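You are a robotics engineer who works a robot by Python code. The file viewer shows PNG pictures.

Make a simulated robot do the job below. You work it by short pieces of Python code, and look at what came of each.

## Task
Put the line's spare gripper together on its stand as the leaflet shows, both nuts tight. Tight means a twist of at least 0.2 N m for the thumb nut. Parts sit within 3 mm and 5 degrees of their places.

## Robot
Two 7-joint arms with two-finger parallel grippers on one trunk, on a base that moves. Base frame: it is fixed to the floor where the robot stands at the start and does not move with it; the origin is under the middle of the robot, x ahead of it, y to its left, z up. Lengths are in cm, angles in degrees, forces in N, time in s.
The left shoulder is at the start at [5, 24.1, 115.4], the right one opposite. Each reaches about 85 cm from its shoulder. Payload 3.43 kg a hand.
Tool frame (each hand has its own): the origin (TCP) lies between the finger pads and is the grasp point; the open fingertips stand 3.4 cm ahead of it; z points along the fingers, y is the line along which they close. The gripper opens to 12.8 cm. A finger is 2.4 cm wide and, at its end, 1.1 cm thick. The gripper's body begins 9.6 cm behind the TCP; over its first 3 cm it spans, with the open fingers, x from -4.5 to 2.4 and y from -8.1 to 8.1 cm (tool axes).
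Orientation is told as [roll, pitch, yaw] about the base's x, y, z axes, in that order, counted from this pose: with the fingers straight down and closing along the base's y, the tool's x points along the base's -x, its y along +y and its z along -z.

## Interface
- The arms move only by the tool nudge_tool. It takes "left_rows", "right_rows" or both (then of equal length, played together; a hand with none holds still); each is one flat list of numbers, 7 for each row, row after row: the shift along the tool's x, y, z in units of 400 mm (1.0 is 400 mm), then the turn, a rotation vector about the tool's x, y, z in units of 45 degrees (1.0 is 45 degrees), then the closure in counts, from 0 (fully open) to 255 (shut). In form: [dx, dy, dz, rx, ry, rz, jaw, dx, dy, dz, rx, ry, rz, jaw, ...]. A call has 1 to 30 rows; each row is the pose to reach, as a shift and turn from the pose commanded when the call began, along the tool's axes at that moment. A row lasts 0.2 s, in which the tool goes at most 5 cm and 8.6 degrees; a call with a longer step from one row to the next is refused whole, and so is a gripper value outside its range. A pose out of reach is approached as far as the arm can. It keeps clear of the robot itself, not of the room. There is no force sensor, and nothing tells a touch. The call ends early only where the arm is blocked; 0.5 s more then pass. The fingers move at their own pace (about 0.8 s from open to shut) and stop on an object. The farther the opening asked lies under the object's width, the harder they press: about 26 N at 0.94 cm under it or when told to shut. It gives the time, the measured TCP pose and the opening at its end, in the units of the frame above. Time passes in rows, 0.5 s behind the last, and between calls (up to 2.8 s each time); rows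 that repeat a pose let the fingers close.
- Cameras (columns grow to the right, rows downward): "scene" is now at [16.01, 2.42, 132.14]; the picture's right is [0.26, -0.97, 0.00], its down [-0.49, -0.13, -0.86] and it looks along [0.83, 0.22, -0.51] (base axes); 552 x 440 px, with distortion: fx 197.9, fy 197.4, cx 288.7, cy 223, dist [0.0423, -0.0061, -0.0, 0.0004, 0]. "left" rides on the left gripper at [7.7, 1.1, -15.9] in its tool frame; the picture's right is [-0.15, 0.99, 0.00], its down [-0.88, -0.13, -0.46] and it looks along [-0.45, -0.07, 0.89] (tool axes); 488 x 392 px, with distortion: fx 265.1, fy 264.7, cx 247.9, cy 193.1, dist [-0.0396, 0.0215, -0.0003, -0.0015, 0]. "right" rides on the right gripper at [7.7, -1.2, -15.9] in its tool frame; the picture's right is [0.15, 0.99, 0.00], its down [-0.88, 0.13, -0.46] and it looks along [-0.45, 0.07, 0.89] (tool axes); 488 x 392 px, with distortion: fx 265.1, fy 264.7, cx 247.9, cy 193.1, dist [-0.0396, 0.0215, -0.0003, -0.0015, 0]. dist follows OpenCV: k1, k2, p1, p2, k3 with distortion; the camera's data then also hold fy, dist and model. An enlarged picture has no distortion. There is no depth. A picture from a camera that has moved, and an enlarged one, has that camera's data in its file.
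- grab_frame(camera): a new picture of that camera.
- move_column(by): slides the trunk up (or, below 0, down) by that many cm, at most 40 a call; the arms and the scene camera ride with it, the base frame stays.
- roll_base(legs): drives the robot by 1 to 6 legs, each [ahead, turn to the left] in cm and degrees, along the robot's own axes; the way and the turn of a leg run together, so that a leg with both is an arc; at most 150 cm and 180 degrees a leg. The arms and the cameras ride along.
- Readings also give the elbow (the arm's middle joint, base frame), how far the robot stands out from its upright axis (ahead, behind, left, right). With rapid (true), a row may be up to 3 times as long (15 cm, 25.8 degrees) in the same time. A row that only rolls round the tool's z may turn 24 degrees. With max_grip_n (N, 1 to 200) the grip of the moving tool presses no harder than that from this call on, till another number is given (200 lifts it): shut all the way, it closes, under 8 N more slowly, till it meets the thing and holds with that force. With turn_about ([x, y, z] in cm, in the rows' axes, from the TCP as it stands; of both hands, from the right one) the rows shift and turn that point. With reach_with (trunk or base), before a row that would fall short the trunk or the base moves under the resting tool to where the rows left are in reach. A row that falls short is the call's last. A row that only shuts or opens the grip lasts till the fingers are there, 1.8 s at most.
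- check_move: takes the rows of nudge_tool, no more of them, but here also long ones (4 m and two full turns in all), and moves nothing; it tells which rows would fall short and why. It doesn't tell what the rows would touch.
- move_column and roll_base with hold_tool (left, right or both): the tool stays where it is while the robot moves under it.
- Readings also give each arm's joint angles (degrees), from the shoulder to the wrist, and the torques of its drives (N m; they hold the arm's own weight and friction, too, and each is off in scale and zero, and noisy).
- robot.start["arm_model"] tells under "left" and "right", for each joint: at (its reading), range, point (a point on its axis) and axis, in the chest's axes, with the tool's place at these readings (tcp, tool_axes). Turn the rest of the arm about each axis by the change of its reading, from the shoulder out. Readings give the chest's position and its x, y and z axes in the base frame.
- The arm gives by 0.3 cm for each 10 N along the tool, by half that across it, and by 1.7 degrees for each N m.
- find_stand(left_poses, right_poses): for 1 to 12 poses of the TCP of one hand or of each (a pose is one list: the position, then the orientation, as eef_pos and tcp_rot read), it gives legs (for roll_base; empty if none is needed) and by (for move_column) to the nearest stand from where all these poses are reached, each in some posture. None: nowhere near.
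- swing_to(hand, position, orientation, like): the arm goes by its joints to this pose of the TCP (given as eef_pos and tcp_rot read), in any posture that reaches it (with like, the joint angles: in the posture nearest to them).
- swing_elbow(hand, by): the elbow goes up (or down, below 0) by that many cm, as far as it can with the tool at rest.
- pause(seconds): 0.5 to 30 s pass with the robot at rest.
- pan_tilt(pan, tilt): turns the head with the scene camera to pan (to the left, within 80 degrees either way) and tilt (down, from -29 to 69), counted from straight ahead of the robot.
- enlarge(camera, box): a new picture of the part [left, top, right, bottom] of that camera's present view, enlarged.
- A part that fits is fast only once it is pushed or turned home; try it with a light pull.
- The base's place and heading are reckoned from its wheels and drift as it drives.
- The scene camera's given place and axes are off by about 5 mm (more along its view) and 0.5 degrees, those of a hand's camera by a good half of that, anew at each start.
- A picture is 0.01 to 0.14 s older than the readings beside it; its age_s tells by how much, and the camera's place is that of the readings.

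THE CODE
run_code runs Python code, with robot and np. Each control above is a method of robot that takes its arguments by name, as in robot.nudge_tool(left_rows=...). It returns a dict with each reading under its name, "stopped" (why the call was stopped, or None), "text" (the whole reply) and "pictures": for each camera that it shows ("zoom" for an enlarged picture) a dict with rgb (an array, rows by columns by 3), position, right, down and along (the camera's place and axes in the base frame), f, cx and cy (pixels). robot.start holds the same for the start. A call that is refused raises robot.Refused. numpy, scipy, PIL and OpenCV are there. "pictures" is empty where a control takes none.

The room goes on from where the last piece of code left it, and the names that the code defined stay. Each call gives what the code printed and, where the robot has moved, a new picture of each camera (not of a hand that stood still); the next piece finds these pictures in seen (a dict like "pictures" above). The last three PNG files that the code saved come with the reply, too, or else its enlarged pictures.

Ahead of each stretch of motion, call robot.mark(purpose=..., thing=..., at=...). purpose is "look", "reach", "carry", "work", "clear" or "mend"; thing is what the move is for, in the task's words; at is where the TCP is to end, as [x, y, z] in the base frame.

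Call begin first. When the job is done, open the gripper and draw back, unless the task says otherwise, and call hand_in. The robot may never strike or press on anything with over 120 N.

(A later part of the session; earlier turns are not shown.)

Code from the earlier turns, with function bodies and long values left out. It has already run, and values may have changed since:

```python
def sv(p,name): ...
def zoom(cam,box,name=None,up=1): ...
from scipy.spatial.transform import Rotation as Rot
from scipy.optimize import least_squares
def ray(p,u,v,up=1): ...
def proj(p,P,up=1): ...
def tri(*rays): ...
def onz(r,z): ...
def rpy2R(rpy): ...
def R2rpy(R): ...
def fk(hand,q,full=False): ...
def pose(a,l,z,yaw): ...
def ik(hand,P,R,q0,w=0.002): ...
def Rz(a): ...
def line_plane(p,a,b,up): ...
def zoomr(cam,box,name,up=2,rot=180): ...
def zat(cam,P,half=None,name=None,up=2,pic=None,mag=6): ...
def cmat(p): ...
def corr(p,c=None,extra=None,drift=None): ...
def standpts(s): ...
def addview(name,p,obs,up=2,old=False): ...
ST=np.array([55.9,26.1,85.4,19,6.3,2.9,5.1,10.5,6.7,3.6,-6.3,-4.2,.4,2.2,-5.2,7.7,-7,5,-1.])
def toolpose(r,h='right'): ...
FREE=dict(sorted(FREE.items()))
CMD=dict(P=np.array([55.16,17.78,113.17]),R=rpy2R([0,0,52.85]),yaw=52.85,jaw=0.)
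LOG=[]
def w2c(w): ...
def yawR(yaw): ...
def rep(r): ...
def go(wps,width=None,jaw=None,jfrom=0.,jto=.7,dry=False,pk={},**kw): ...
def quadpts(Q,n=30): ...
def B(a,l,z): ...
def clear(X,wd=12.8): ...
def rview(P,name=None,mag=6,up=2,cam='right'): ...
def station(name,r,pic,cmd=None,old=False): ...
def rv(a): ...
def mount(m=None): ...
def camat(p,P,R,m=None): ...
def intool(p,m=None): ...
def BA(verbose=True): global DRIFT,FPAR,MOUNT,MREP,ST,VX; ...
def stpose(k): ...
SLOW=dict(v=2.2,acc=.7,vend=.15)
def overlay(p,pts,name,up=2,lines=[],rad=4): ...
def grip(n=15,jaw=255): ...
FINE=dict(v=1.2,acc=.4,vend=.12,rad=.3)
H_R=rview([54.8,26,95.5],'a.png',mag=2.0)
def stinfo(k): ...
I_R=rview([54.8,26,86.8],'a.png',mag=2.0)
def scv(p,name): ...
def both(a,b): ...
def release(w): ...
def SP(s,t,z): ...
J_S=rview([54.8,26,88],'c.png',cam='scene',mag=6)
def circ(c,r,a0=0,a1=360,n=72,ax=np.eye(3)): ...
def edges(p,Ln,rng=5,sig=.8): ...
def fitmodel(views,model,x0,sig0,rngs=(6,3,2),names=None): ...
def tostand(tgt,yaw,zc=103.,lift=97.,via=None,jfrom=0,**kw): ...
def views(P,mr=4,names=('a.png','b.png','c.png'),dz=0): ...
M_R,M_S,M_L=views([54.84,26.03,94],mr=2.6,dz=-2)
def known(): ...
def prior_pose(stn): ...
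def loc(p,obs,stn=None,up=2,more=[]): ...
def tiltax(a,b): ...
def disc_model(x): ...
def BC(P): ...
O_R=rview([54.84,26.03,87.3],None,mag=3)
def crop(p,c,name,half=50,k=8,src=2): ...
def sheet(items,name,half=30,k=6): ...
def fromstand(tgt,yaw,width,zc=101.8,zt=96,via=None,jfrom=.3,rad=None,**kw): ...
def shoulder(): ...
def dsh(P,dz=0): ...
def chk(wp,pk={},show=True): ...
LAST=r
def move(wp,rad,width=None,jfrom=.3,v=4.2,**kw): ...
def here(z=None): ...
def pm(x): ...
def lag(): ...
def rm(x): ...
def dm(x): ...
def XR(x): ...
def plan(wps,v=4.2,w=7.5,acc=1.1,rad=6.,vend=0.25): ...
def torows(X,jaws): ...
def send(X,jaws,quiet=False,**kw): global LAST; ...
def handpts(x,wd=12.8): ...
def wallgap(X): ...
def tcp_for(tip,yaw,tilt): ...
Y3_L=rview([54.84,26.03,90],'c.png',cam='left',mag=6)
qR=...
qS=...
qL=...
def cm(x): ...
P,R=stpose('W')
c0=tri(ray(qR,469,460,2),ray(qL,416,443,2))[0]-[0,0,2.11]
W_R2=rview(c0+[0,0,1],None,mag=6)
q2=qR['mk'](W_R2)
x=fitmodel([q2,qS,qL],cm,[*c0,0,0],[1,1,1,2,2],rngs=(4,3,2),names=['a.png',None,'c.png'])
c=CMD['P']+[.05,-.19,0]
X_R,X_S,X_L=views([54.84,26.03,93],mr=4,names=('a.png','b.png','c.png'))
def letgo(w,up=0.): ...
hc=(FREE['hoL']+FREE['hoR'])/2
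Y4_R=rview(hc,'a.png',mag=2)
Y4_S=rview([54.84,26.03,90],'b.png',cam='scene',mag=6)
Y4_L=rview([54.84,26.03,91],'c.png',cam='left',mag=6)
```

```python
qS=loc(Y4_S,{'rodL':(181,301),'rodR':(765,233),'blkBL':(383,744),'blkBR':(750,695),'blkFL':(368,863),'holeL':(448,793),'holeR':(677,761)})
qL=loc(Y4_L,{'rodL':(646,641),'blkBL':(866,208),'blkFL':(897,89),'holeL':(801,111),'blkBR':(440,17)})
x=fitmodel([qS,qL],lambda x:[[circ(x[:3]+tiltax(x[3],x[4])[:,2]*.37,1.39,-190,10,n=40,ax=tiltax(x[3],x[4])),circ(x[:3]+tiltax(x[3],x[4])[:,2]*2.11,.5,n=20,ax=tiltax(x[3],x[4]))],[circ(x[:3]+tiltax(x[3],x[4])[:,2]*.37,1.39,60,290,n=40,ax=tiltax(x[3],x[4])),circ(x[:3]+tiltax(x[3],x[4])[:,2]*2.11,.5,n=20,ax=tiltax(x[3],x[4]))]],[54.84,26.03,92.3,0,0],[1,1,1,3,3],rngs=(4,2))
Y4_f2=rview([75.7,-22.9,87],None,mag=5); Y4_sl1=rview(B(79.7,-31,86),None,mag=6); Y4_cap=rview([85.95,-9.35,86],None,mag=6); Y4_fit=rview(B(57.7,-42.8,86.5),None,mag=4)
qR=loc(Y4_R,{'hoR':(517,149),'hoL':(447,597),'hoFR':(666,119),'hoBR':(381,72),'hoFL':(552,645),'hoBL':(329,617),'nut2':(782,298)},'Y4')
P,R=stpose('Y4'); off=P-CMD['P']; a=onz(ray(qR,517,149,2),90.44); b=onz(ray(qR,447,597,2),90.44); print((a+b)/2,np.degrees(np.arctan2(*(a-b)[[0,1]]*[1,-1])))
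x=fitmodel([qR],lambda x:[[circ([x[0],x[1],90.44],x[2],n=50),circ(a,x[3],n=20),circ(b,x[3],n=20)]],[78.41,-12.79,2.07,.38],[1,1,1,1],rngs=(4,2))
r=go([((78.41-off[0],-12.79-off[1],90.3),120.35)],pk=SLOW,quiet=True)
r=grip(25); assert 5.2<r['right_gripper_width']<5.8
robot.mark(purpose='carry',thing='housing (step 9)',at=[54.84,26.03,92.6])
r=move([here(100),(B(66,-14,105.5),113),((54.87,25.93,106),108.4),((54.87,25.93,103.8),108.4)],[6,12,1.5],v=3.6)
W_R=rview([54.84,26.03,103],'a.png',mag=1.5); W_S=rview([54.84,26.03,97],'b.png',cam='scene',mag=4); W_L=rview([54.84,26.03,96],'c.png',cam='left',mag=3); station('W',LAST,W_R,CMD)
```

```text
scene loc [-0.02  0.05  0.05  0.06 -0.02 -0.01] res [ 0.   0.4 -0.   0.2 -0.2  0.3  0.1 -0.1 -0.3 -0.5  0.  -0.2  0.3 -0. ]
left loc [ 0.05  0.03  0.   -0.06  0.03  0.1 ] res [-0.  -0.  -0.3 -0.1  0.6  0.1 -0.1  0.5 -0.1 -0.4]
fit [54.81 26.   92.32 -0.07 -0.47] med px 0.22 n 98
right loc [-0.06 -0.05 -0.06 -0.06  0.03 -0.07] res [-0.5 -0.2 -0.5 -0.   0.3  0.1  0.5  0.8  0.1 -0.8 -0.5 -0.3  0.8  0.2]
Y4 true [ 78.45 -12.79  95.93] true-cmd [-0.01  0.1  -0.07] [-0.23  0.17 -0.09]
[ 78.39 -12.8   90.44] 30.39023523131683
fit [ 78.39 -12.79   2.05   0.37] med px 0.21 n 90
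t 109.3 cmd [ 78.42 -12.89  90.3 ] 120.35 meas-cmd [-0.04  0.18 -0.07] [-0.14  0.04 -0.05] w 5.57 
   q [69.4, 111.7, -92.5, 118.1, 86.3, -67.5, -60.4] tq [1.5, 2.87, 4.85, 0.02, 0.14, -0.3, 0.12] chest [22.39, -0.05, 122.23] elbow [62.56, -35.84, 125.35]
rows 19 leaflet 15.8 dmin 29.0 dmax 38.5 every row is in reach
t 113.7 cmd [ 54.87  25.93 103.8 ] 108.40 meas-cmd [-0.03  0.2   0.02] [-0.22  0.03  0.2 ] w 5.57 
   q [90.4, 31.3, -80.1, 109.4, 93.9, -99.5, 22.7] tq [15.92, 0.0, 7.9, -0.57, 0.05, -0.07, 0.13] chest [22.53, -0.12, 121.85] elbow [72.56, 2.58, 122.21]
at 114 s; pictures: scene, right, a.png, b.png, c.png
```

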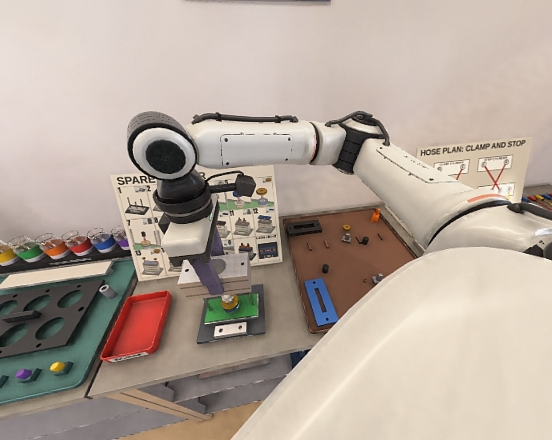

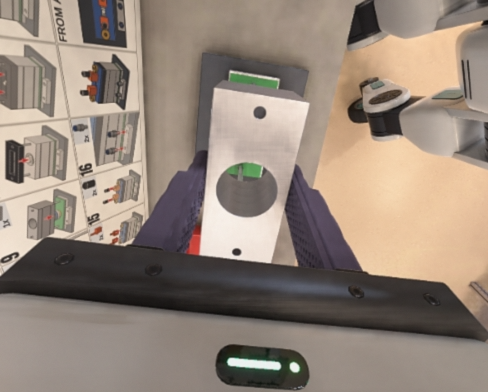

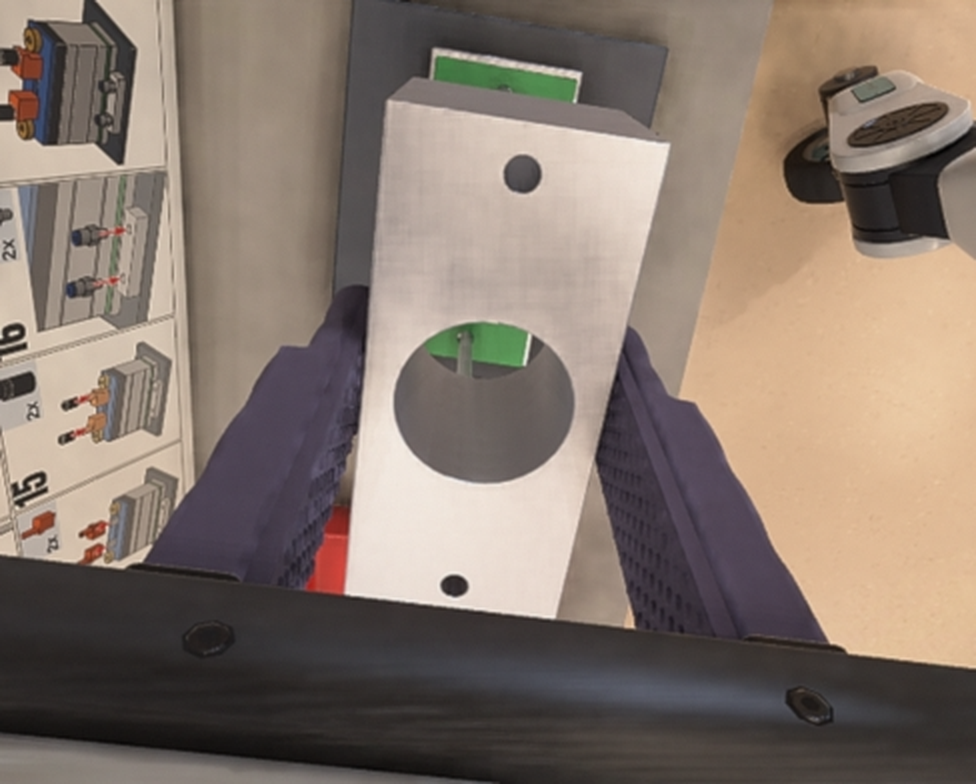

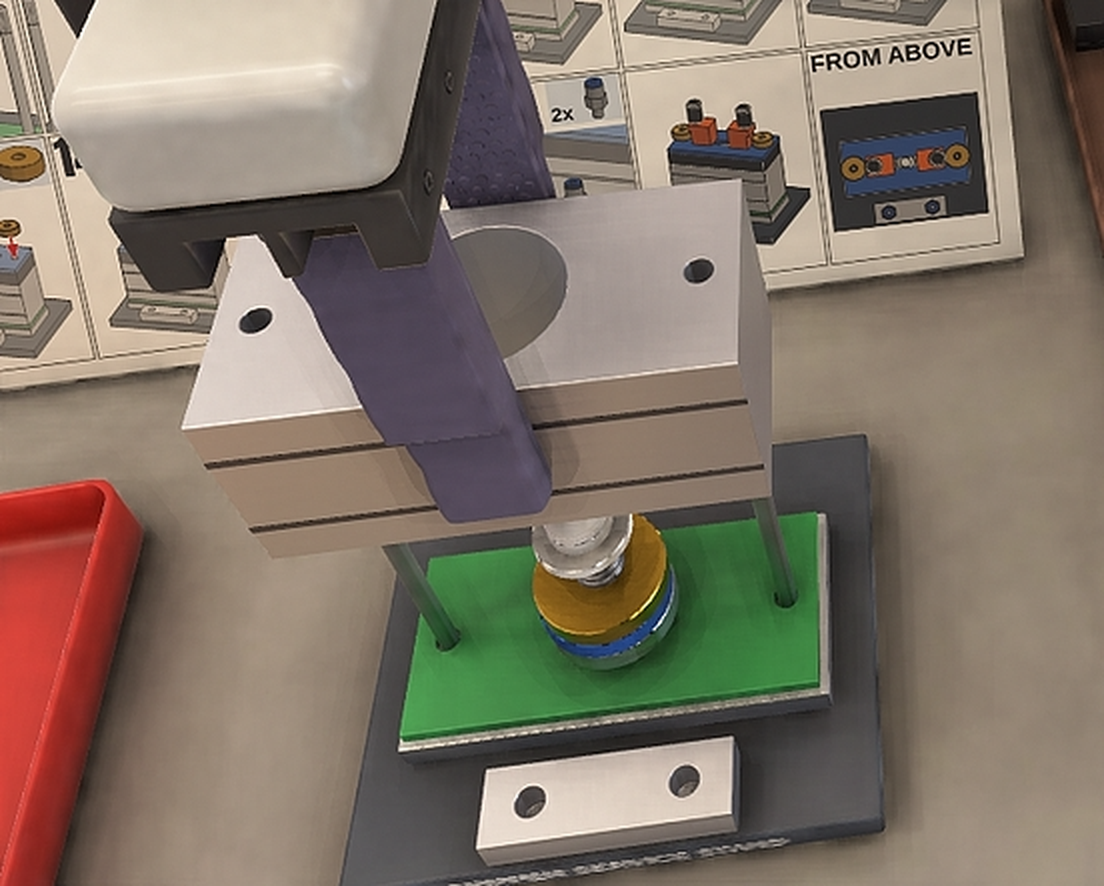

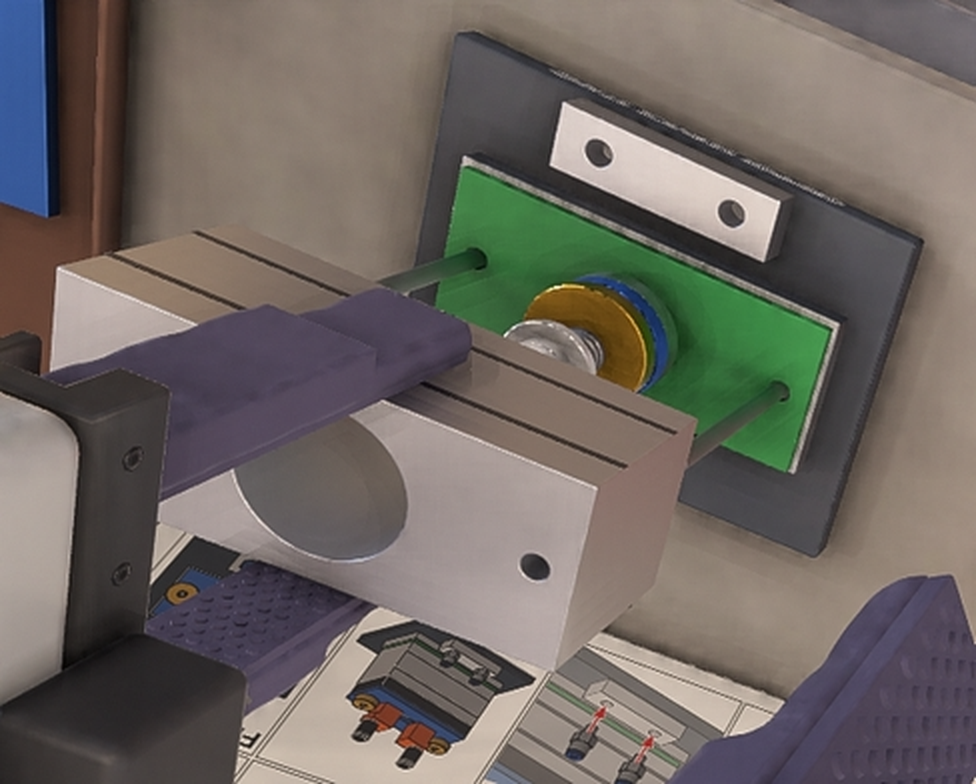

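```python
qR=loc(W_R,{'plBR':(432,47),'plFR':(582,72)},'W')
qS=loc(W_S,{'plFL':(398,752),'plBR':(825,513),'plFR':(827,693),'blkBL':(484,769),'blkBR':(733,737),'blkFL':(475,850),'blkFR':(730,816),'holeR':(684,781),'holeL':(530,802)})
qL=loc(W_L,{'blkBL':(764,262),'blkFL':(781,202),'holeL':(732,213),'blkBR':(549,165),'blkFR':(562,102),'holeR':(599,152),'plFR':(464,155),'plFL':(840,324),'plBL':(795,473)})
def fitplate(obs,x0,dims,sd=.03):
    """obs: [(cam,{name:uv})]; names: L,R,M holes on top; FL,FR,BL,BR top corners; fl,fr,bl,br bottom corners. dims: half length, half width, height, hole offset"""
    def pts(x):
        a,b,h,c=x[6:]; A=rv([x[3],x[4],0])@Rz(x[5]); L={'L':(0,c,0),'R':(0,-c,0),'M':(0,0,0),'l':(0,c,-h),'r':(0,-c,-h),'m':(0,0,-h)}
        for k,(s,t) in {'FL':(-1,1),'FR':(-1,-1),'BL':(1,1),'BR':(1,-1)}.items(): L[k]=(s*b,t*a,0); L[k.lower()]=(s*b,t*a,-h)
        return {k:x[:3]+A@np.array(v) for k,v in L.items()}
    def f(x):
        K=pts(x); return np.concatenate([((proj(q,np.array([K[k] for k in o]),2)-np.array(list(o.values())))/1.).ravel() for q,o in obs]+[(x[6:]-dims)/sd,x[3:5]/2])
    r=least_squares(f,np.r_[x0,dims],loss='soft_l1',f_scale=2); print('plate',r.x,'res px',np.round(r.fun[:-6]/2,1)); return r.x,pts(r.x)
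x,K=fitplate([(qR,{'R':(522,174),'L':(454,585),'BR':(386,100),'FR':(670,143)}),(qS,{'L':(255,320),'R':(698,270),'FL':(182,429),'FR':(738,363),'BR':(741,179),'fl':(272,558),'fr':(773,496)}),(qL,{'L':(535,567),'FL':(597,487),'FR':(57,268),'BL':(554,672),'fl':(696,419)})],[54.84,26.03,103.9,0,0,18.4],[6.16,2.77,6.,5.2])
sp=standpts(ST); print('L',K['l']-sp['rodL'],'R',K['r']-sp['rodR'],'top',K['M']-sp['mid']); P,R=stpose('W'); print(R.T@(K['M']-P))
```

```text
right loc [-0.05  0.04 -0.01  0.02  0.03 -0.01] res [ 0.4  0.1 -0.3  0.2]
W true [ 54.76  26.1  103.75] true-cmd [-0.11  0.17 -0.05] [-0.21  0.09  0.18]
scene loc [ 0.02 -0.03  0.02  0.01  0.    0.02] res [-0.5 -0.4 -0.1  0.4  0.5  0.2  0.6  0.7 -0.2 -0.1 -0.1 -0.3  0.4 -1.3 -0.1  0.2 -0.4  0.3]
left loc [-0.01 -0.03  0.06 -0.01  0.01  0.06] res [ 0.  -0.2 -0.1 -0.1 -0.2  0.1  0.4 -0.1  0.6 -0.2 -0.   0.4 -0.2  0.2 -0.1  0.  -0.4 -0.2]
plate [ 54.82  26.11 103.97  -0.36   0.06  18.62   6.2    2.76   6.02   5.21] res px [-0.6 -0.3 -0.7  0.  -0.2 -1.  -0.2  0.3  0.2  0.7 -0.1  0.4 -0.7  0.1 -0.9 -0.1 -0.2  0.1  0.1  0.  -1.  -0.7 -0.1 -0.5 -0.   0.2 -0.3 -0.8 -0.7 -0.7  0.1
 -0.1]
L [-0.04  0.03  1.01] R [-0.01  0.05  1.06] top [-0.02  0.08 10.9 ]
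[ 0.01 -0.06 -0.22]
at 114 s; pictures: none, as the robot has not moved
```

```python
c=np.array([54.89,25.87,0])
r=go([(c+[0,0,103.4],108.25),(c+[0,0,101.8],108.25)],pk=FINE); assert lag()<.35
r=go([(c+[0,0,95.2],108.25)],pk=dict(v=1.4,acc=.35,vend=.12)); assert lag()<.35
r=go([(c+[0,0,92.5],108.25)],pk=dict(v=1.0,acc=.35,vend=.1))
X_R=rview([54.84,26.03,92.7],'a.png',mag=1.6); X_S=rview([54.84,26.03,90],'b.png',cam='scene',mag=5); X_L=rview([54.84,26.03,90],'c.png',cam='left',mag=4); station('X',LAST,X_R,CMD)
```

```text
t 114.8 cmd [ 54.89  25.87 101.8 ] 108.25 meas-cmd [ 0.04  0.08 -0.04] [-0.35  0.1  -0.15] w 5.57 
   q [88.6, 32.0, -82.0, 110.1, 91.7, -97.3, 22.8] tq [14.97, 0.83, 7.59, 0.11, -0.28, -0.07, 0.17] chest [22.48, -0.01, 121.99] elbow [72.93, 2.42, 121.39]
STOPPED stopped in row 7 (right hand): the arm was blocked; the commanded pose is now the measured one time: 116.6
left_eef_pos: [32.6, 42.53, 124.87]
left_tcp_rot: [0.0, -0.3, 52.8]
left_gripper_width: 12.83
left_joint angles: [119.9, 37.2, -80.3, 93.8, -62.2, 114.6, -115.2]
left_joint torques: [15.94, -0.47, 6.57, -3.2, -0.11, -0.15, 0.04]
left_elbow: [5.99, 46.5, 134.99]
right_eef_pos: [54.77, 26.11, 100.34]
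right_tcp_rot: [-0.4, -1.5, 108.2]
right_gripper_width: 5.57
right_joint angles: [86.4, 32.7, -82.2, 111.0, 88.5, -95.5, 22.7]
right_joint torques: [14.61, 0.71, 6.65, 0.19, -0.03, -0.46, 0.13]
right_elbow: [72.95, 1.66, 120.64]
right joints allow a turn about the tool's z of: [150.0, -190.0]
trunk travel left (down, up): [-39.2, 0.9]
robot x, y, heading: [22.44, -0.35, 52.8]
stands out: [47.0, 28.0, 47.9, 45.2]
chest position: [22.36, -0.21, 121.9]
chest axes: [[0.6036, 0.7973, 0.0022], [-0.7973, 0.6036, 0.0002], [-0.0012, -0.0018, 1.0]]
head pan, tilt: [-42.1, 42.0]
stopped in row 7 (right hand): the arm was blocked; the commanded pose is now the measured one
Traceback (most recent call last):
  File "code75", line 4, in <module>
    r=go([(c+[0,0,95.2],108.25)],pk=dict(v=1.4,acc=.35,vend=.12)); assert lag()<.35
  File "code20", line 56, in go
    return send(X,jaws,**kw)
  File "code65", line 35, in send
    if r['stopped']: print('STOPPED',r['stopped'],r['text']); raise RuntimeError('stopped')
                                                              ^^^^^^^^^^^^^^^^^^^^^^^^^^^^^
RuntimeError: stopped
at 117 s; pictures: scene, right
```

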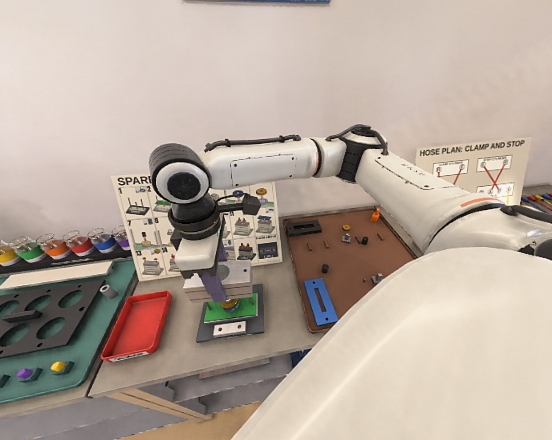

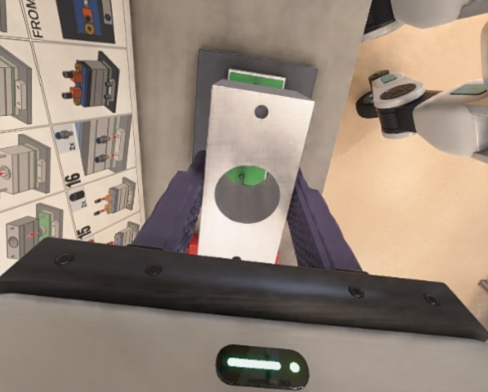

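```python
W_R=rview([54.84,26.03,101],'a.png',mag=1.5); W_S=rview([54.84,26.03,95],'b.png',cam='scene',mag=4.5); W_L=rview([54.84,26.03,94.5],'c.png',cam='left',mag=3.3); station('W',LAST,W_R,CMD)
```

```text
at 117 s; pictures: a.png, b.png, c.png
```

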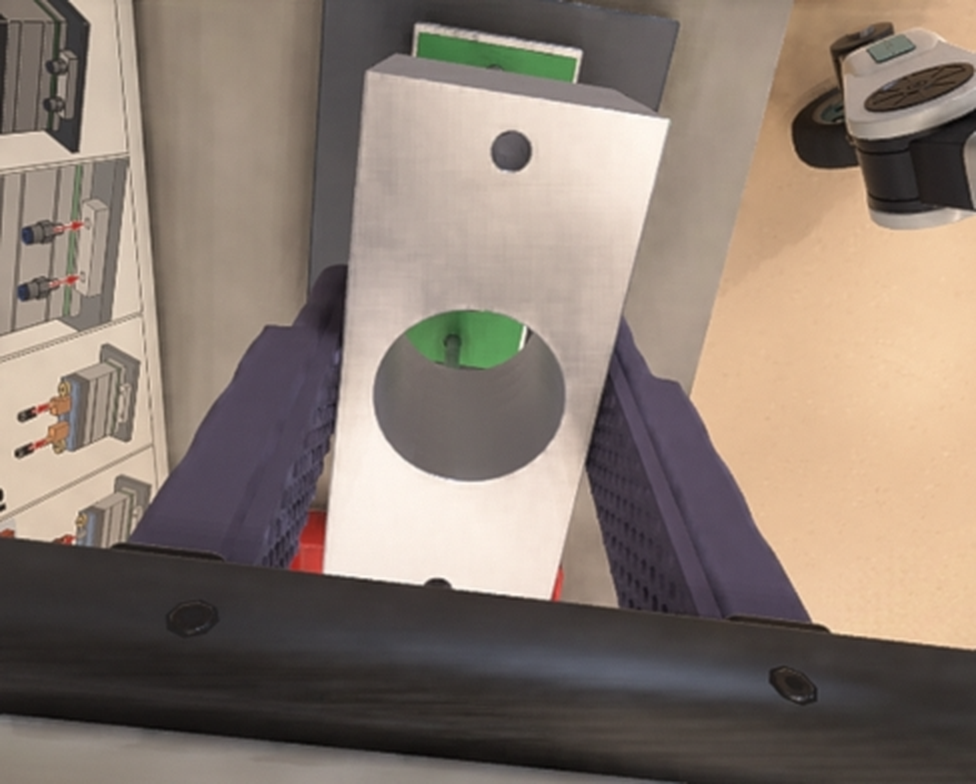

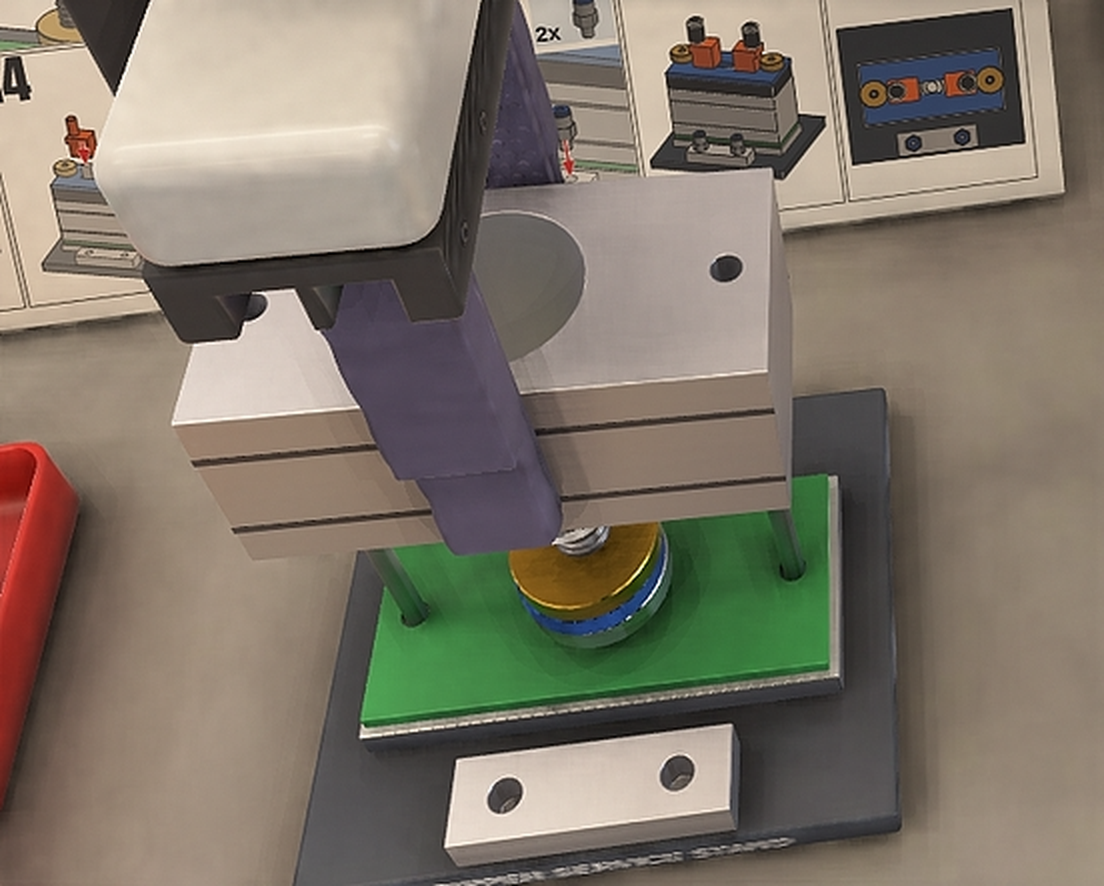

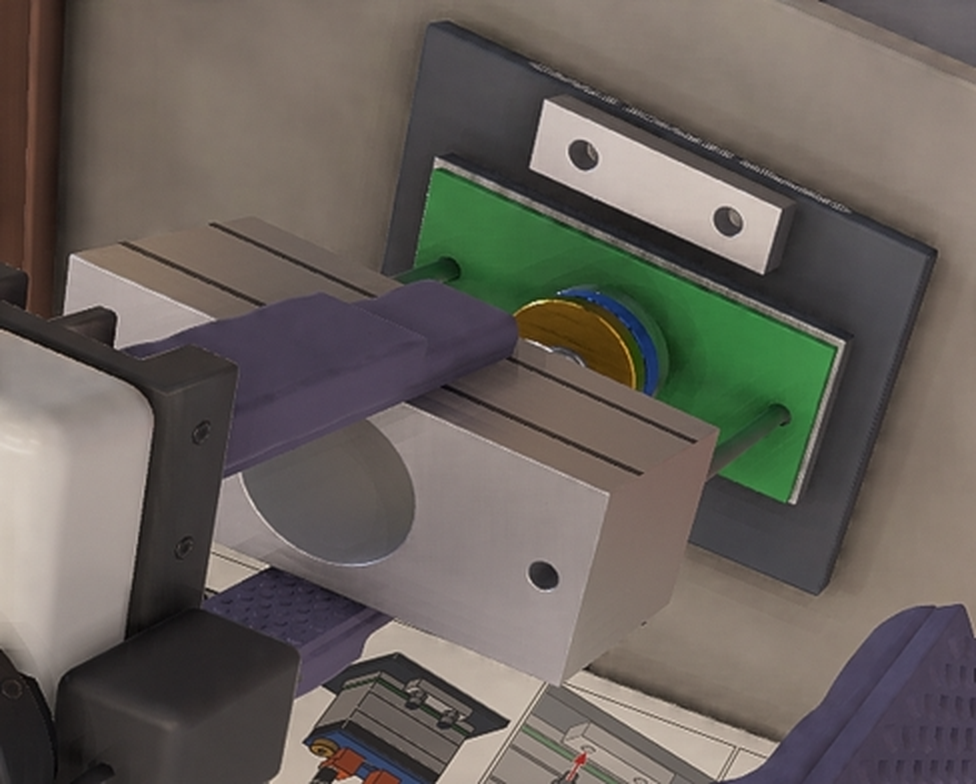

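```python
qR=loc(W_R,{'plBR':(415,23),'plFR':(583,50)},'W')
qS=loc(W_S,{'plFL':(359,738),'plBR':(838,476),'plFR':(840,677),'blkBL':(455,759),'blkBR':(733,724),'blkFL':(445,850),'blkFR':(730,812),'holeR':(677,773),'holeL':(504,795)})
qL=loc(W_L,{'blkBL':(765,274),'blkFL':(783,208),'holeL':(729,221),'blkBR':(529,168),'blkFR':(544,100),'holeR':(583,154),'plFR':(436,157),'plFL':(847,342),'plBL':(798,504)})
x,K=fitplate([(qR,{'R':(511,151),'BR':(367,69),'FR':(670,120)}),(qS,{'R':(725,268),'FL':(172,426),'FR':(767,372),'BR':(772,168),'fl':(252,561),'fr':(791,507)}),(qL,{'L':(543,575),'FL':(609,493),'FR':(70,254),'BL':(559,686),'fl':(717,430),'fr':(247,216)})],[54.84,26.03,101.5,0,0,18.4],[6.2,2.76,6.02,5.21],sd=.01)
print('L',K['l']-sp['rodL'],'R',K['r']-sp['rodR'],'top',K['M']-sp['mid']); P,R=stpose('W'); print(R.T@(K['M']-P))
```

```text
right loc [-0.03 -0.17 -0.01 -0.04  0.01 -0.01] res [ 0.5 -0.2 -0.1 -0.2]
W true [ 54.87  26.01 100.36] true-cmd [-0.02  0.14  5.16] [ 1.51  0.09 -0.09]
scene loc [ 0.06  0.03  0.02 -0.03 -0.03 -0.26] res [-0.6  0.2 -0.3  0.  -0.1 -0.3  0.6  0.7 -0.1  0.1 -0.5 -0.9  0.1 -1.2  0.4  0.3  0.5  0.7]
left loc [-0.07 -0.19  0.07  0.17 -0.03  0.05] res [-0.4 -0.3 -0.3  0.2 -0.1 -0.1  0.5  0.   0.3 -0.3  0.4  0.5 -0.1  0.4  0.  -0.3 -0.4 -0.3]
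plate [ 54.94  25.77 101.65   2.19   0.47  18.22   6.19   2.77   6.01   5.21] res px [ 0.2  0.5 -0.   1.   0.4  0.   1.3  0.1 -0.4 -0.9  1.  -0.2  0.8 -0.1  0.4 -0.8  0.6  0.   0.3 -0.1  0.3 -0.1 -0.5  0.5  0.1 -0.1  1.  -0.9  1.4  0.2]
L [ 0.07 -0.03 -1.07] R [ 0.02 -0.02 -1.47] top [ 0.09 -0.26  8.58]
[ 0.22 -0.   -1.29]
at 117 s; pictures: none, as the robot has not moved
```

```python
sheet([(I_R,(545,255)),(O_R,(578,150)),(M_R,(430,720)),(Y3_L,(655,635)),(J_S,(765,175)),(H_R,(522,125))],'a.png',half=45,k=4)
def rodpt(q,uv,k):
    o,d=ray(q,*uv,2); a=sp[k]; t=((a-o)[:2]@d[:2])/(d[:2]@d[:2]); return (o+d*t)[2]-a[2]
qq=corr(J_S); print('thread end',rodpt(qq,(771,197),'rodR')-rodpt(qq,(757,134),'rodR'))
for L in LOG[-4:]: print(L['r']['time'],L['cmd']['P'],L['r']['right_eef_pos'],L['r']['right_tcp_rot'],L['r']['right_joint torques'])
print(plan([((54.89,25.87,95.2),108.25)],v=1.4,acc=.35,vend=.12)[:,2])
```

```text
thread end -1.7981884932409287
109.3 [ 78.42 -12.89  90.3 ] [78.38, -12.71, 90.23] [0.1, 0.1, 120.3] [1.5, 2.87, 4.85, 0.02, 0.14, -0.3, 0.12]
113.7 [ 54.87  25.93 103.8 ] [54.84, 26.13, 103.82] [0.1, 0.2, 108.6] [15.92, 0.0, 7.9, -0.57, 0.05, -0.07, 0.13]
114.8 [ 54.89  25.87 101.8 ] [54.93, 25.95, 101.76] [0.2, 0.3, 108.1] [14.97, 0.83, 7.59, 0.11, -0.28, -0.07, 0.17]
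116.6 [54.89 25.87 95.2 ] [54.77, 26.11, 100.34] [-0.4, -1.5, 108.2] [14.61, 0.71, 6.65, 0.19, -0.03, -0.46, 0.13]
[95.2]
at 117 s; pictures: a.png
```

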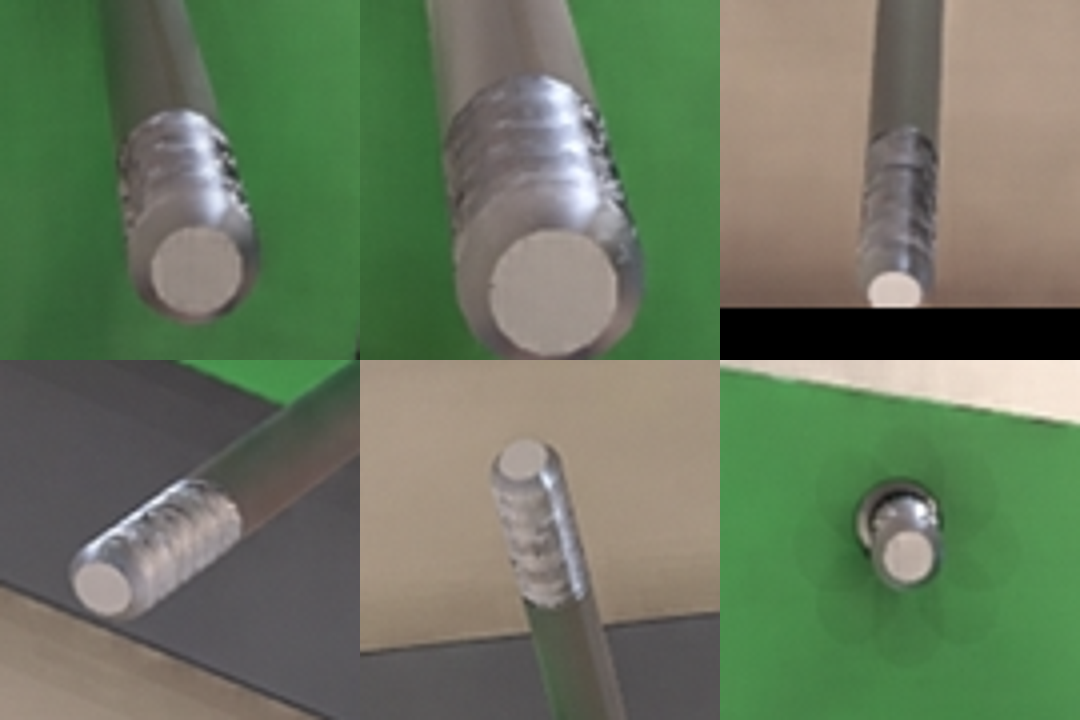

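```python
robot.mark(purpose='mend',thing='housing (step 9), caught on the left rod',at=[54.84,26.0,100.4])
P,R=stpose('W'); OFF=np.array([-.04,.1,0.])
CMD.update(P=P-OFF,R=R.copy(),yaw=108.25-.09,tilt=-1.46)
A=rv([x[3],x[4],0])@Rz(x[5]); m_t=R.T@(K['m']-P); A_t=R.T@A
Rdes=Rz(18.44)@A_t.T; e=Rot.from_matrix(yawR(108.44).T@Rdes).as_rotvec(degrees=True); print('tool-frame turn needed',e,'bottom in tool',m_t)
yw,tl=108.44-e[2],e[1]
def tcp_h(z,dx=0,dy=0): return np.array([54.84+dx,26.03+dy,z])-XR([0,0,0,yw,tl])@m_t-OFF
print(yw,tl,tcp_h(95.7),CMD['P'])
X=np.linspace(np.r_[CMD['P'],CMD['yaw'],CMD['tilt']],np.r_[tcp_h(95.7),yw,tl],4)[1:]
r=send(X,[255]*3)
def hviews():
    global W_R,W_S,W_L
    z=CMD['P'][2]
    W_R=rview([54.84,26.03,z+.6],'a.png',mag=1.5); W_S=rview([54.84,26.03,(z+89)/2],'b.png',cam='scene',mag=4.5); W_L=rview([54.84,26.03,(z+88.5)/2],'c.png',cam='left',mag=3.3); station('W',LAST,W_R,CMD)
hviews()
```

```text
tool-frame turn needed [0.15 0.77 0.06] bottom in tool [0.14 0.01 4.72]
108.37743618913643 0.7690445682064239 [ 54.83  26.12 100.42] [ 54.91  25.91 100.36]
t 117.5 cmd [ 54.83  26.12 100.42] 108.38 meas-cmd [ 0.03  0.2  -0.09] [-0.25  0.02 -0.28] w 5.6 
   q [86.8, 30.9, -82.6, 108.8, 89.7, -97.3, 22.5] tq [16.19, 0.34, 7.6, -0.26, -0.27, -0.23, 0.07] chest [22.47, 0.02, 121.94] elbow [72.83, 2.96, 120.67]
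at 117 s; pictures: scene, a.png, b.png, c.png
```

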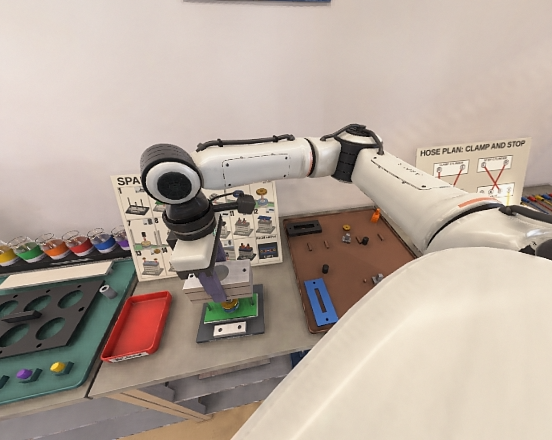

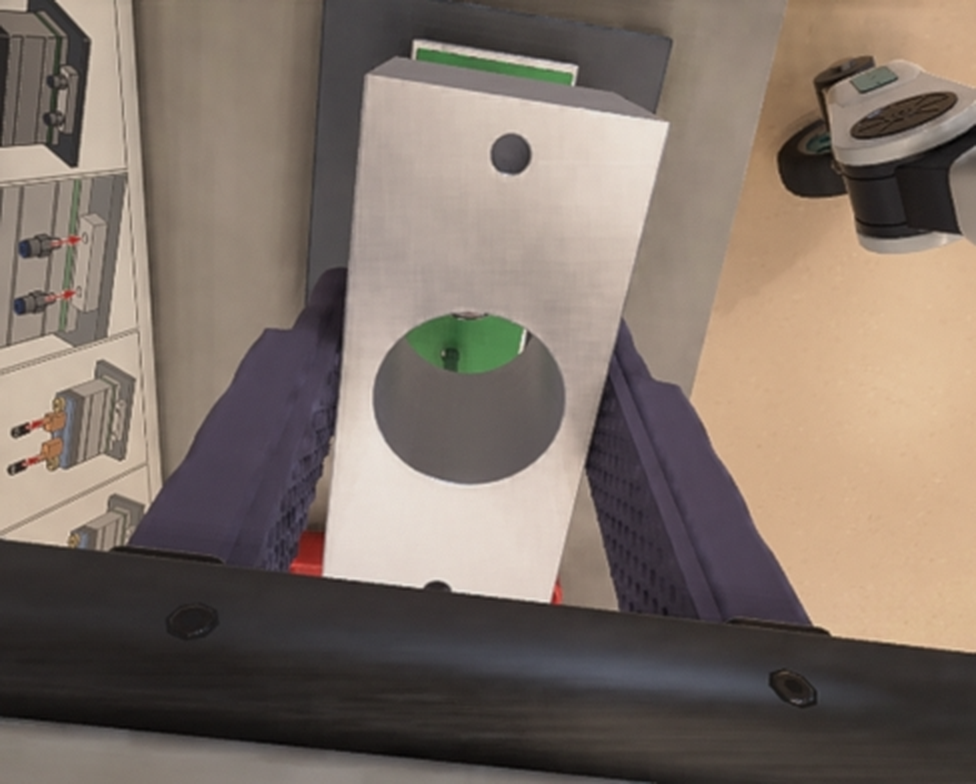

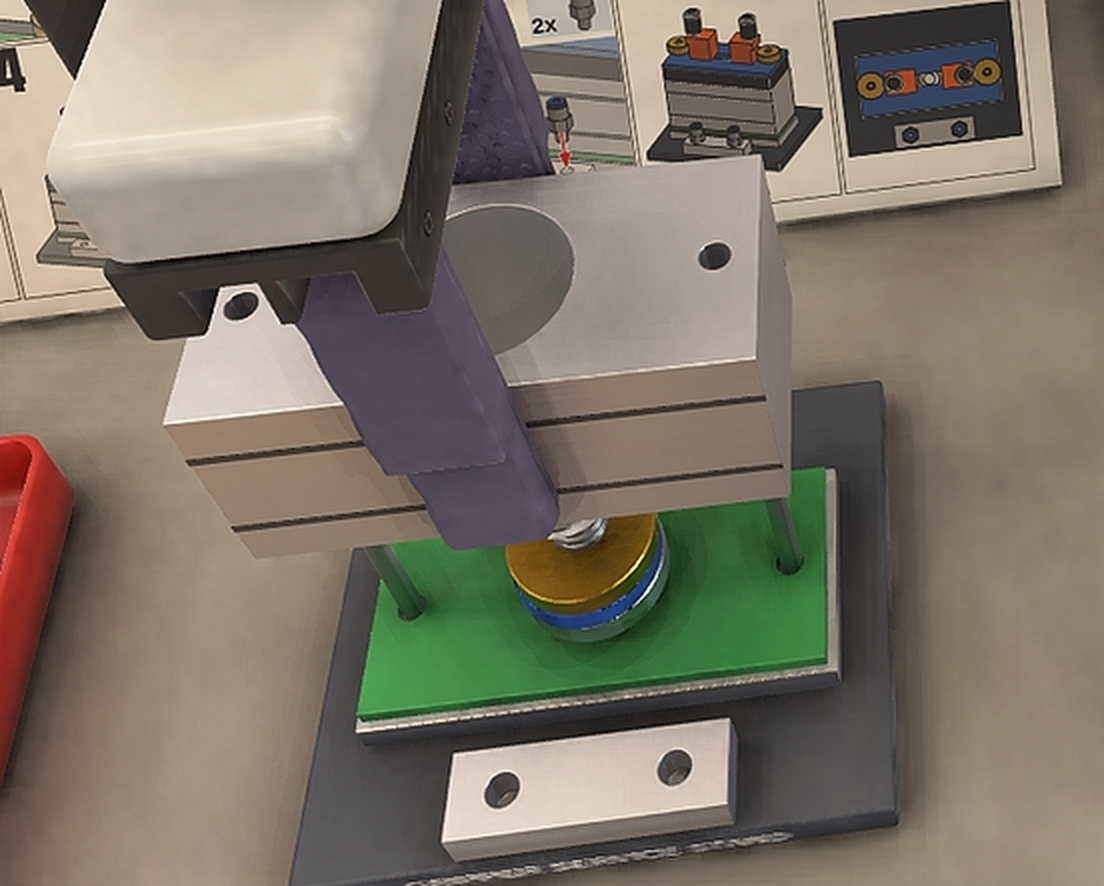

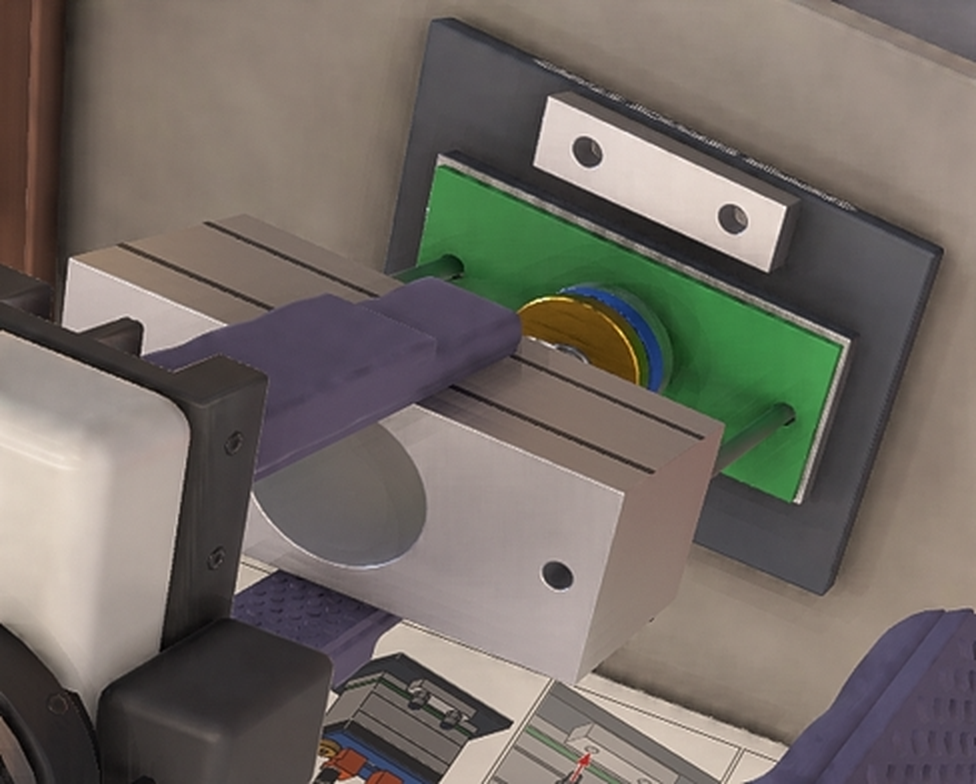

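```python
qR=loc(W_R,{'plBR':(413,39),'plFR':(579,66)},'W')
qS=loc(W_S,{'plFL':(356,731),'plBR':(835,468),'plFR':(837,670),'blkBL':(452,753),'blkBR':(730,718),'blkFL':(442,843),'blkFR':(727,806),'holeR':(674,767),'holeL':(502,790)})
qL=loc(W_L,{'blkBL':(769,272),'blkFL':(787,205),'holeL':(733,218),'blkBR':(533,165),'blkFR':(548,97),'holeR':(587,151),'plFR':(440,154),'plFL':(852,340),'plBL':(803,502)})
x,K=fitplate([(qR,{'R':(511,154),'BR':(366,73),'FR':(669,124)}),(qS,{'R':(714,256),'L':(240,305),'FL':(163,425),'FR':(756,357),'BR':(761,155),'fl':(253,559),'fr':(792,495)}),(qL,{'L':(557,575),'FL':(624,492),'FR':(70,257),'BL':(575,685),'fl':(724,424),'fr':(245,213)})],[54.84,26.03,101.5,0,0,18.4],[6.2,2.76,6.02,5.21],sd=.01)
print('L',K['l']-sp['rodL'],'R',K['r']-sp['rodR'],'top',K['M']-sp['mid']); P,R=stpose('W'); print(R.T@(K['M']-P))
```

```text
right loc [-0.02 -0.1  -0.02 -0.03  0.01 -0.  ] res [ 0.7  0.1 -0.3 -0.4]
W true [ 54.91  26.22 100.37] true-cmd [ 0.08  0.09 -0.05] [-0.3  -0.03 -0.3 ]
scene loc [ 0.09  0.01 -0.01 -0.05 -0.03 -0.24] res [-0.8  0.5 -0.2  0.3  0.1 -0.1  0.5  0.5  0.  -0.1 -0.5 -0.4  0.3 -1.3  0.6  0.1  0.   0.1]
left loc [-0.05 -0.11 -0.02  0.14 -0.09 -0.  ] res [-0.1 -0.6  0.   0.1  0.1 -0.   0.3  0.1  0.1 -0.5  0.3  0.5 -0.4  0.6 -0.  -0.5 -0.4  0.1]
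plate [ 54.96  26.01 101.64  -0.06   0.41  18.3    6.19   2.77   6.02   5.2 ] res px [ 0.1 -0.1  0.5  0.2  0.7 -1.3  0.6 -0.4  0.6 -0.3 -0.5 -1.3  0.1  0.2  0.2 -0.5  0.1 -0.7 -1.2  0.1  0.9 -0.5  0.4 -0.2  0.1  0.8  0.3 -0.4  0.9 -0.9 -0.2
  0.5]
L [ 0.09 -0.03 -1.29] R [ 0.06 -0.02 -1.3 ] top [ 0.12 -0.02  8.57]
[ 0.23  0.01 -1.27]
at 117 s; pictures: none, as the robot has not moved
```

```python
c=CMD['P']+[-.11,.01,0]; yw=108.5
r=go([(c-[0,0,.15],yw),(c-[0,0,1.0],yw)],pk=dict(v=.35,acc=.2,vend=.1,rad=.1)); print('lag',lag())
```

```text
t 118.4 cmd [54.72 26.13 99.42] 108.50 meas-cmd [0.07 0.38 0.62] [-0.16 -0.26  0.  ] w 5.6 
   q [86.4, 30.7, -82.8, 108.6, 89.1, -96.9, 22.0] tq [9.84, 0.33, 3.88, 0.27, -0.65, 0.51, 0.04] chest [22.47, -0.12, 121.99] elbow [72.5, 2.89, 120.49]
lag 0.6242525638478185
at 118 s; pictures: scene, right
```

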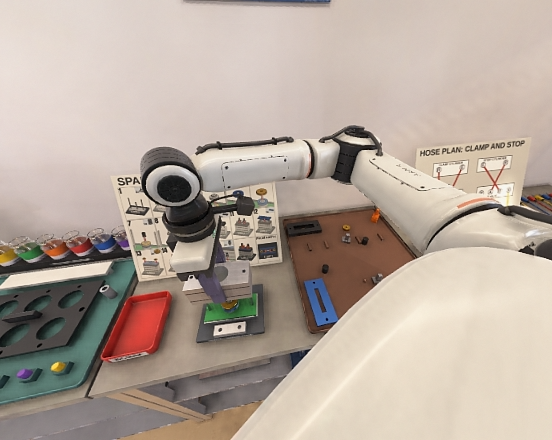

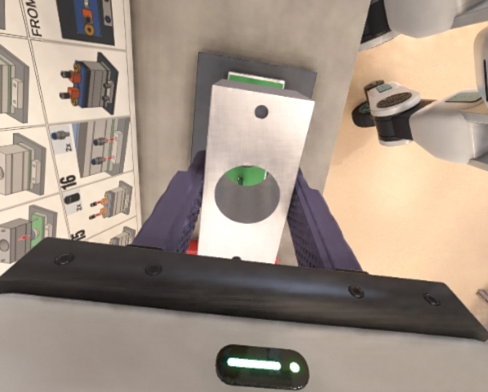

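```python
hviews()
```

```text
at 118 s; pictures: a.png, b.png, c.png
```

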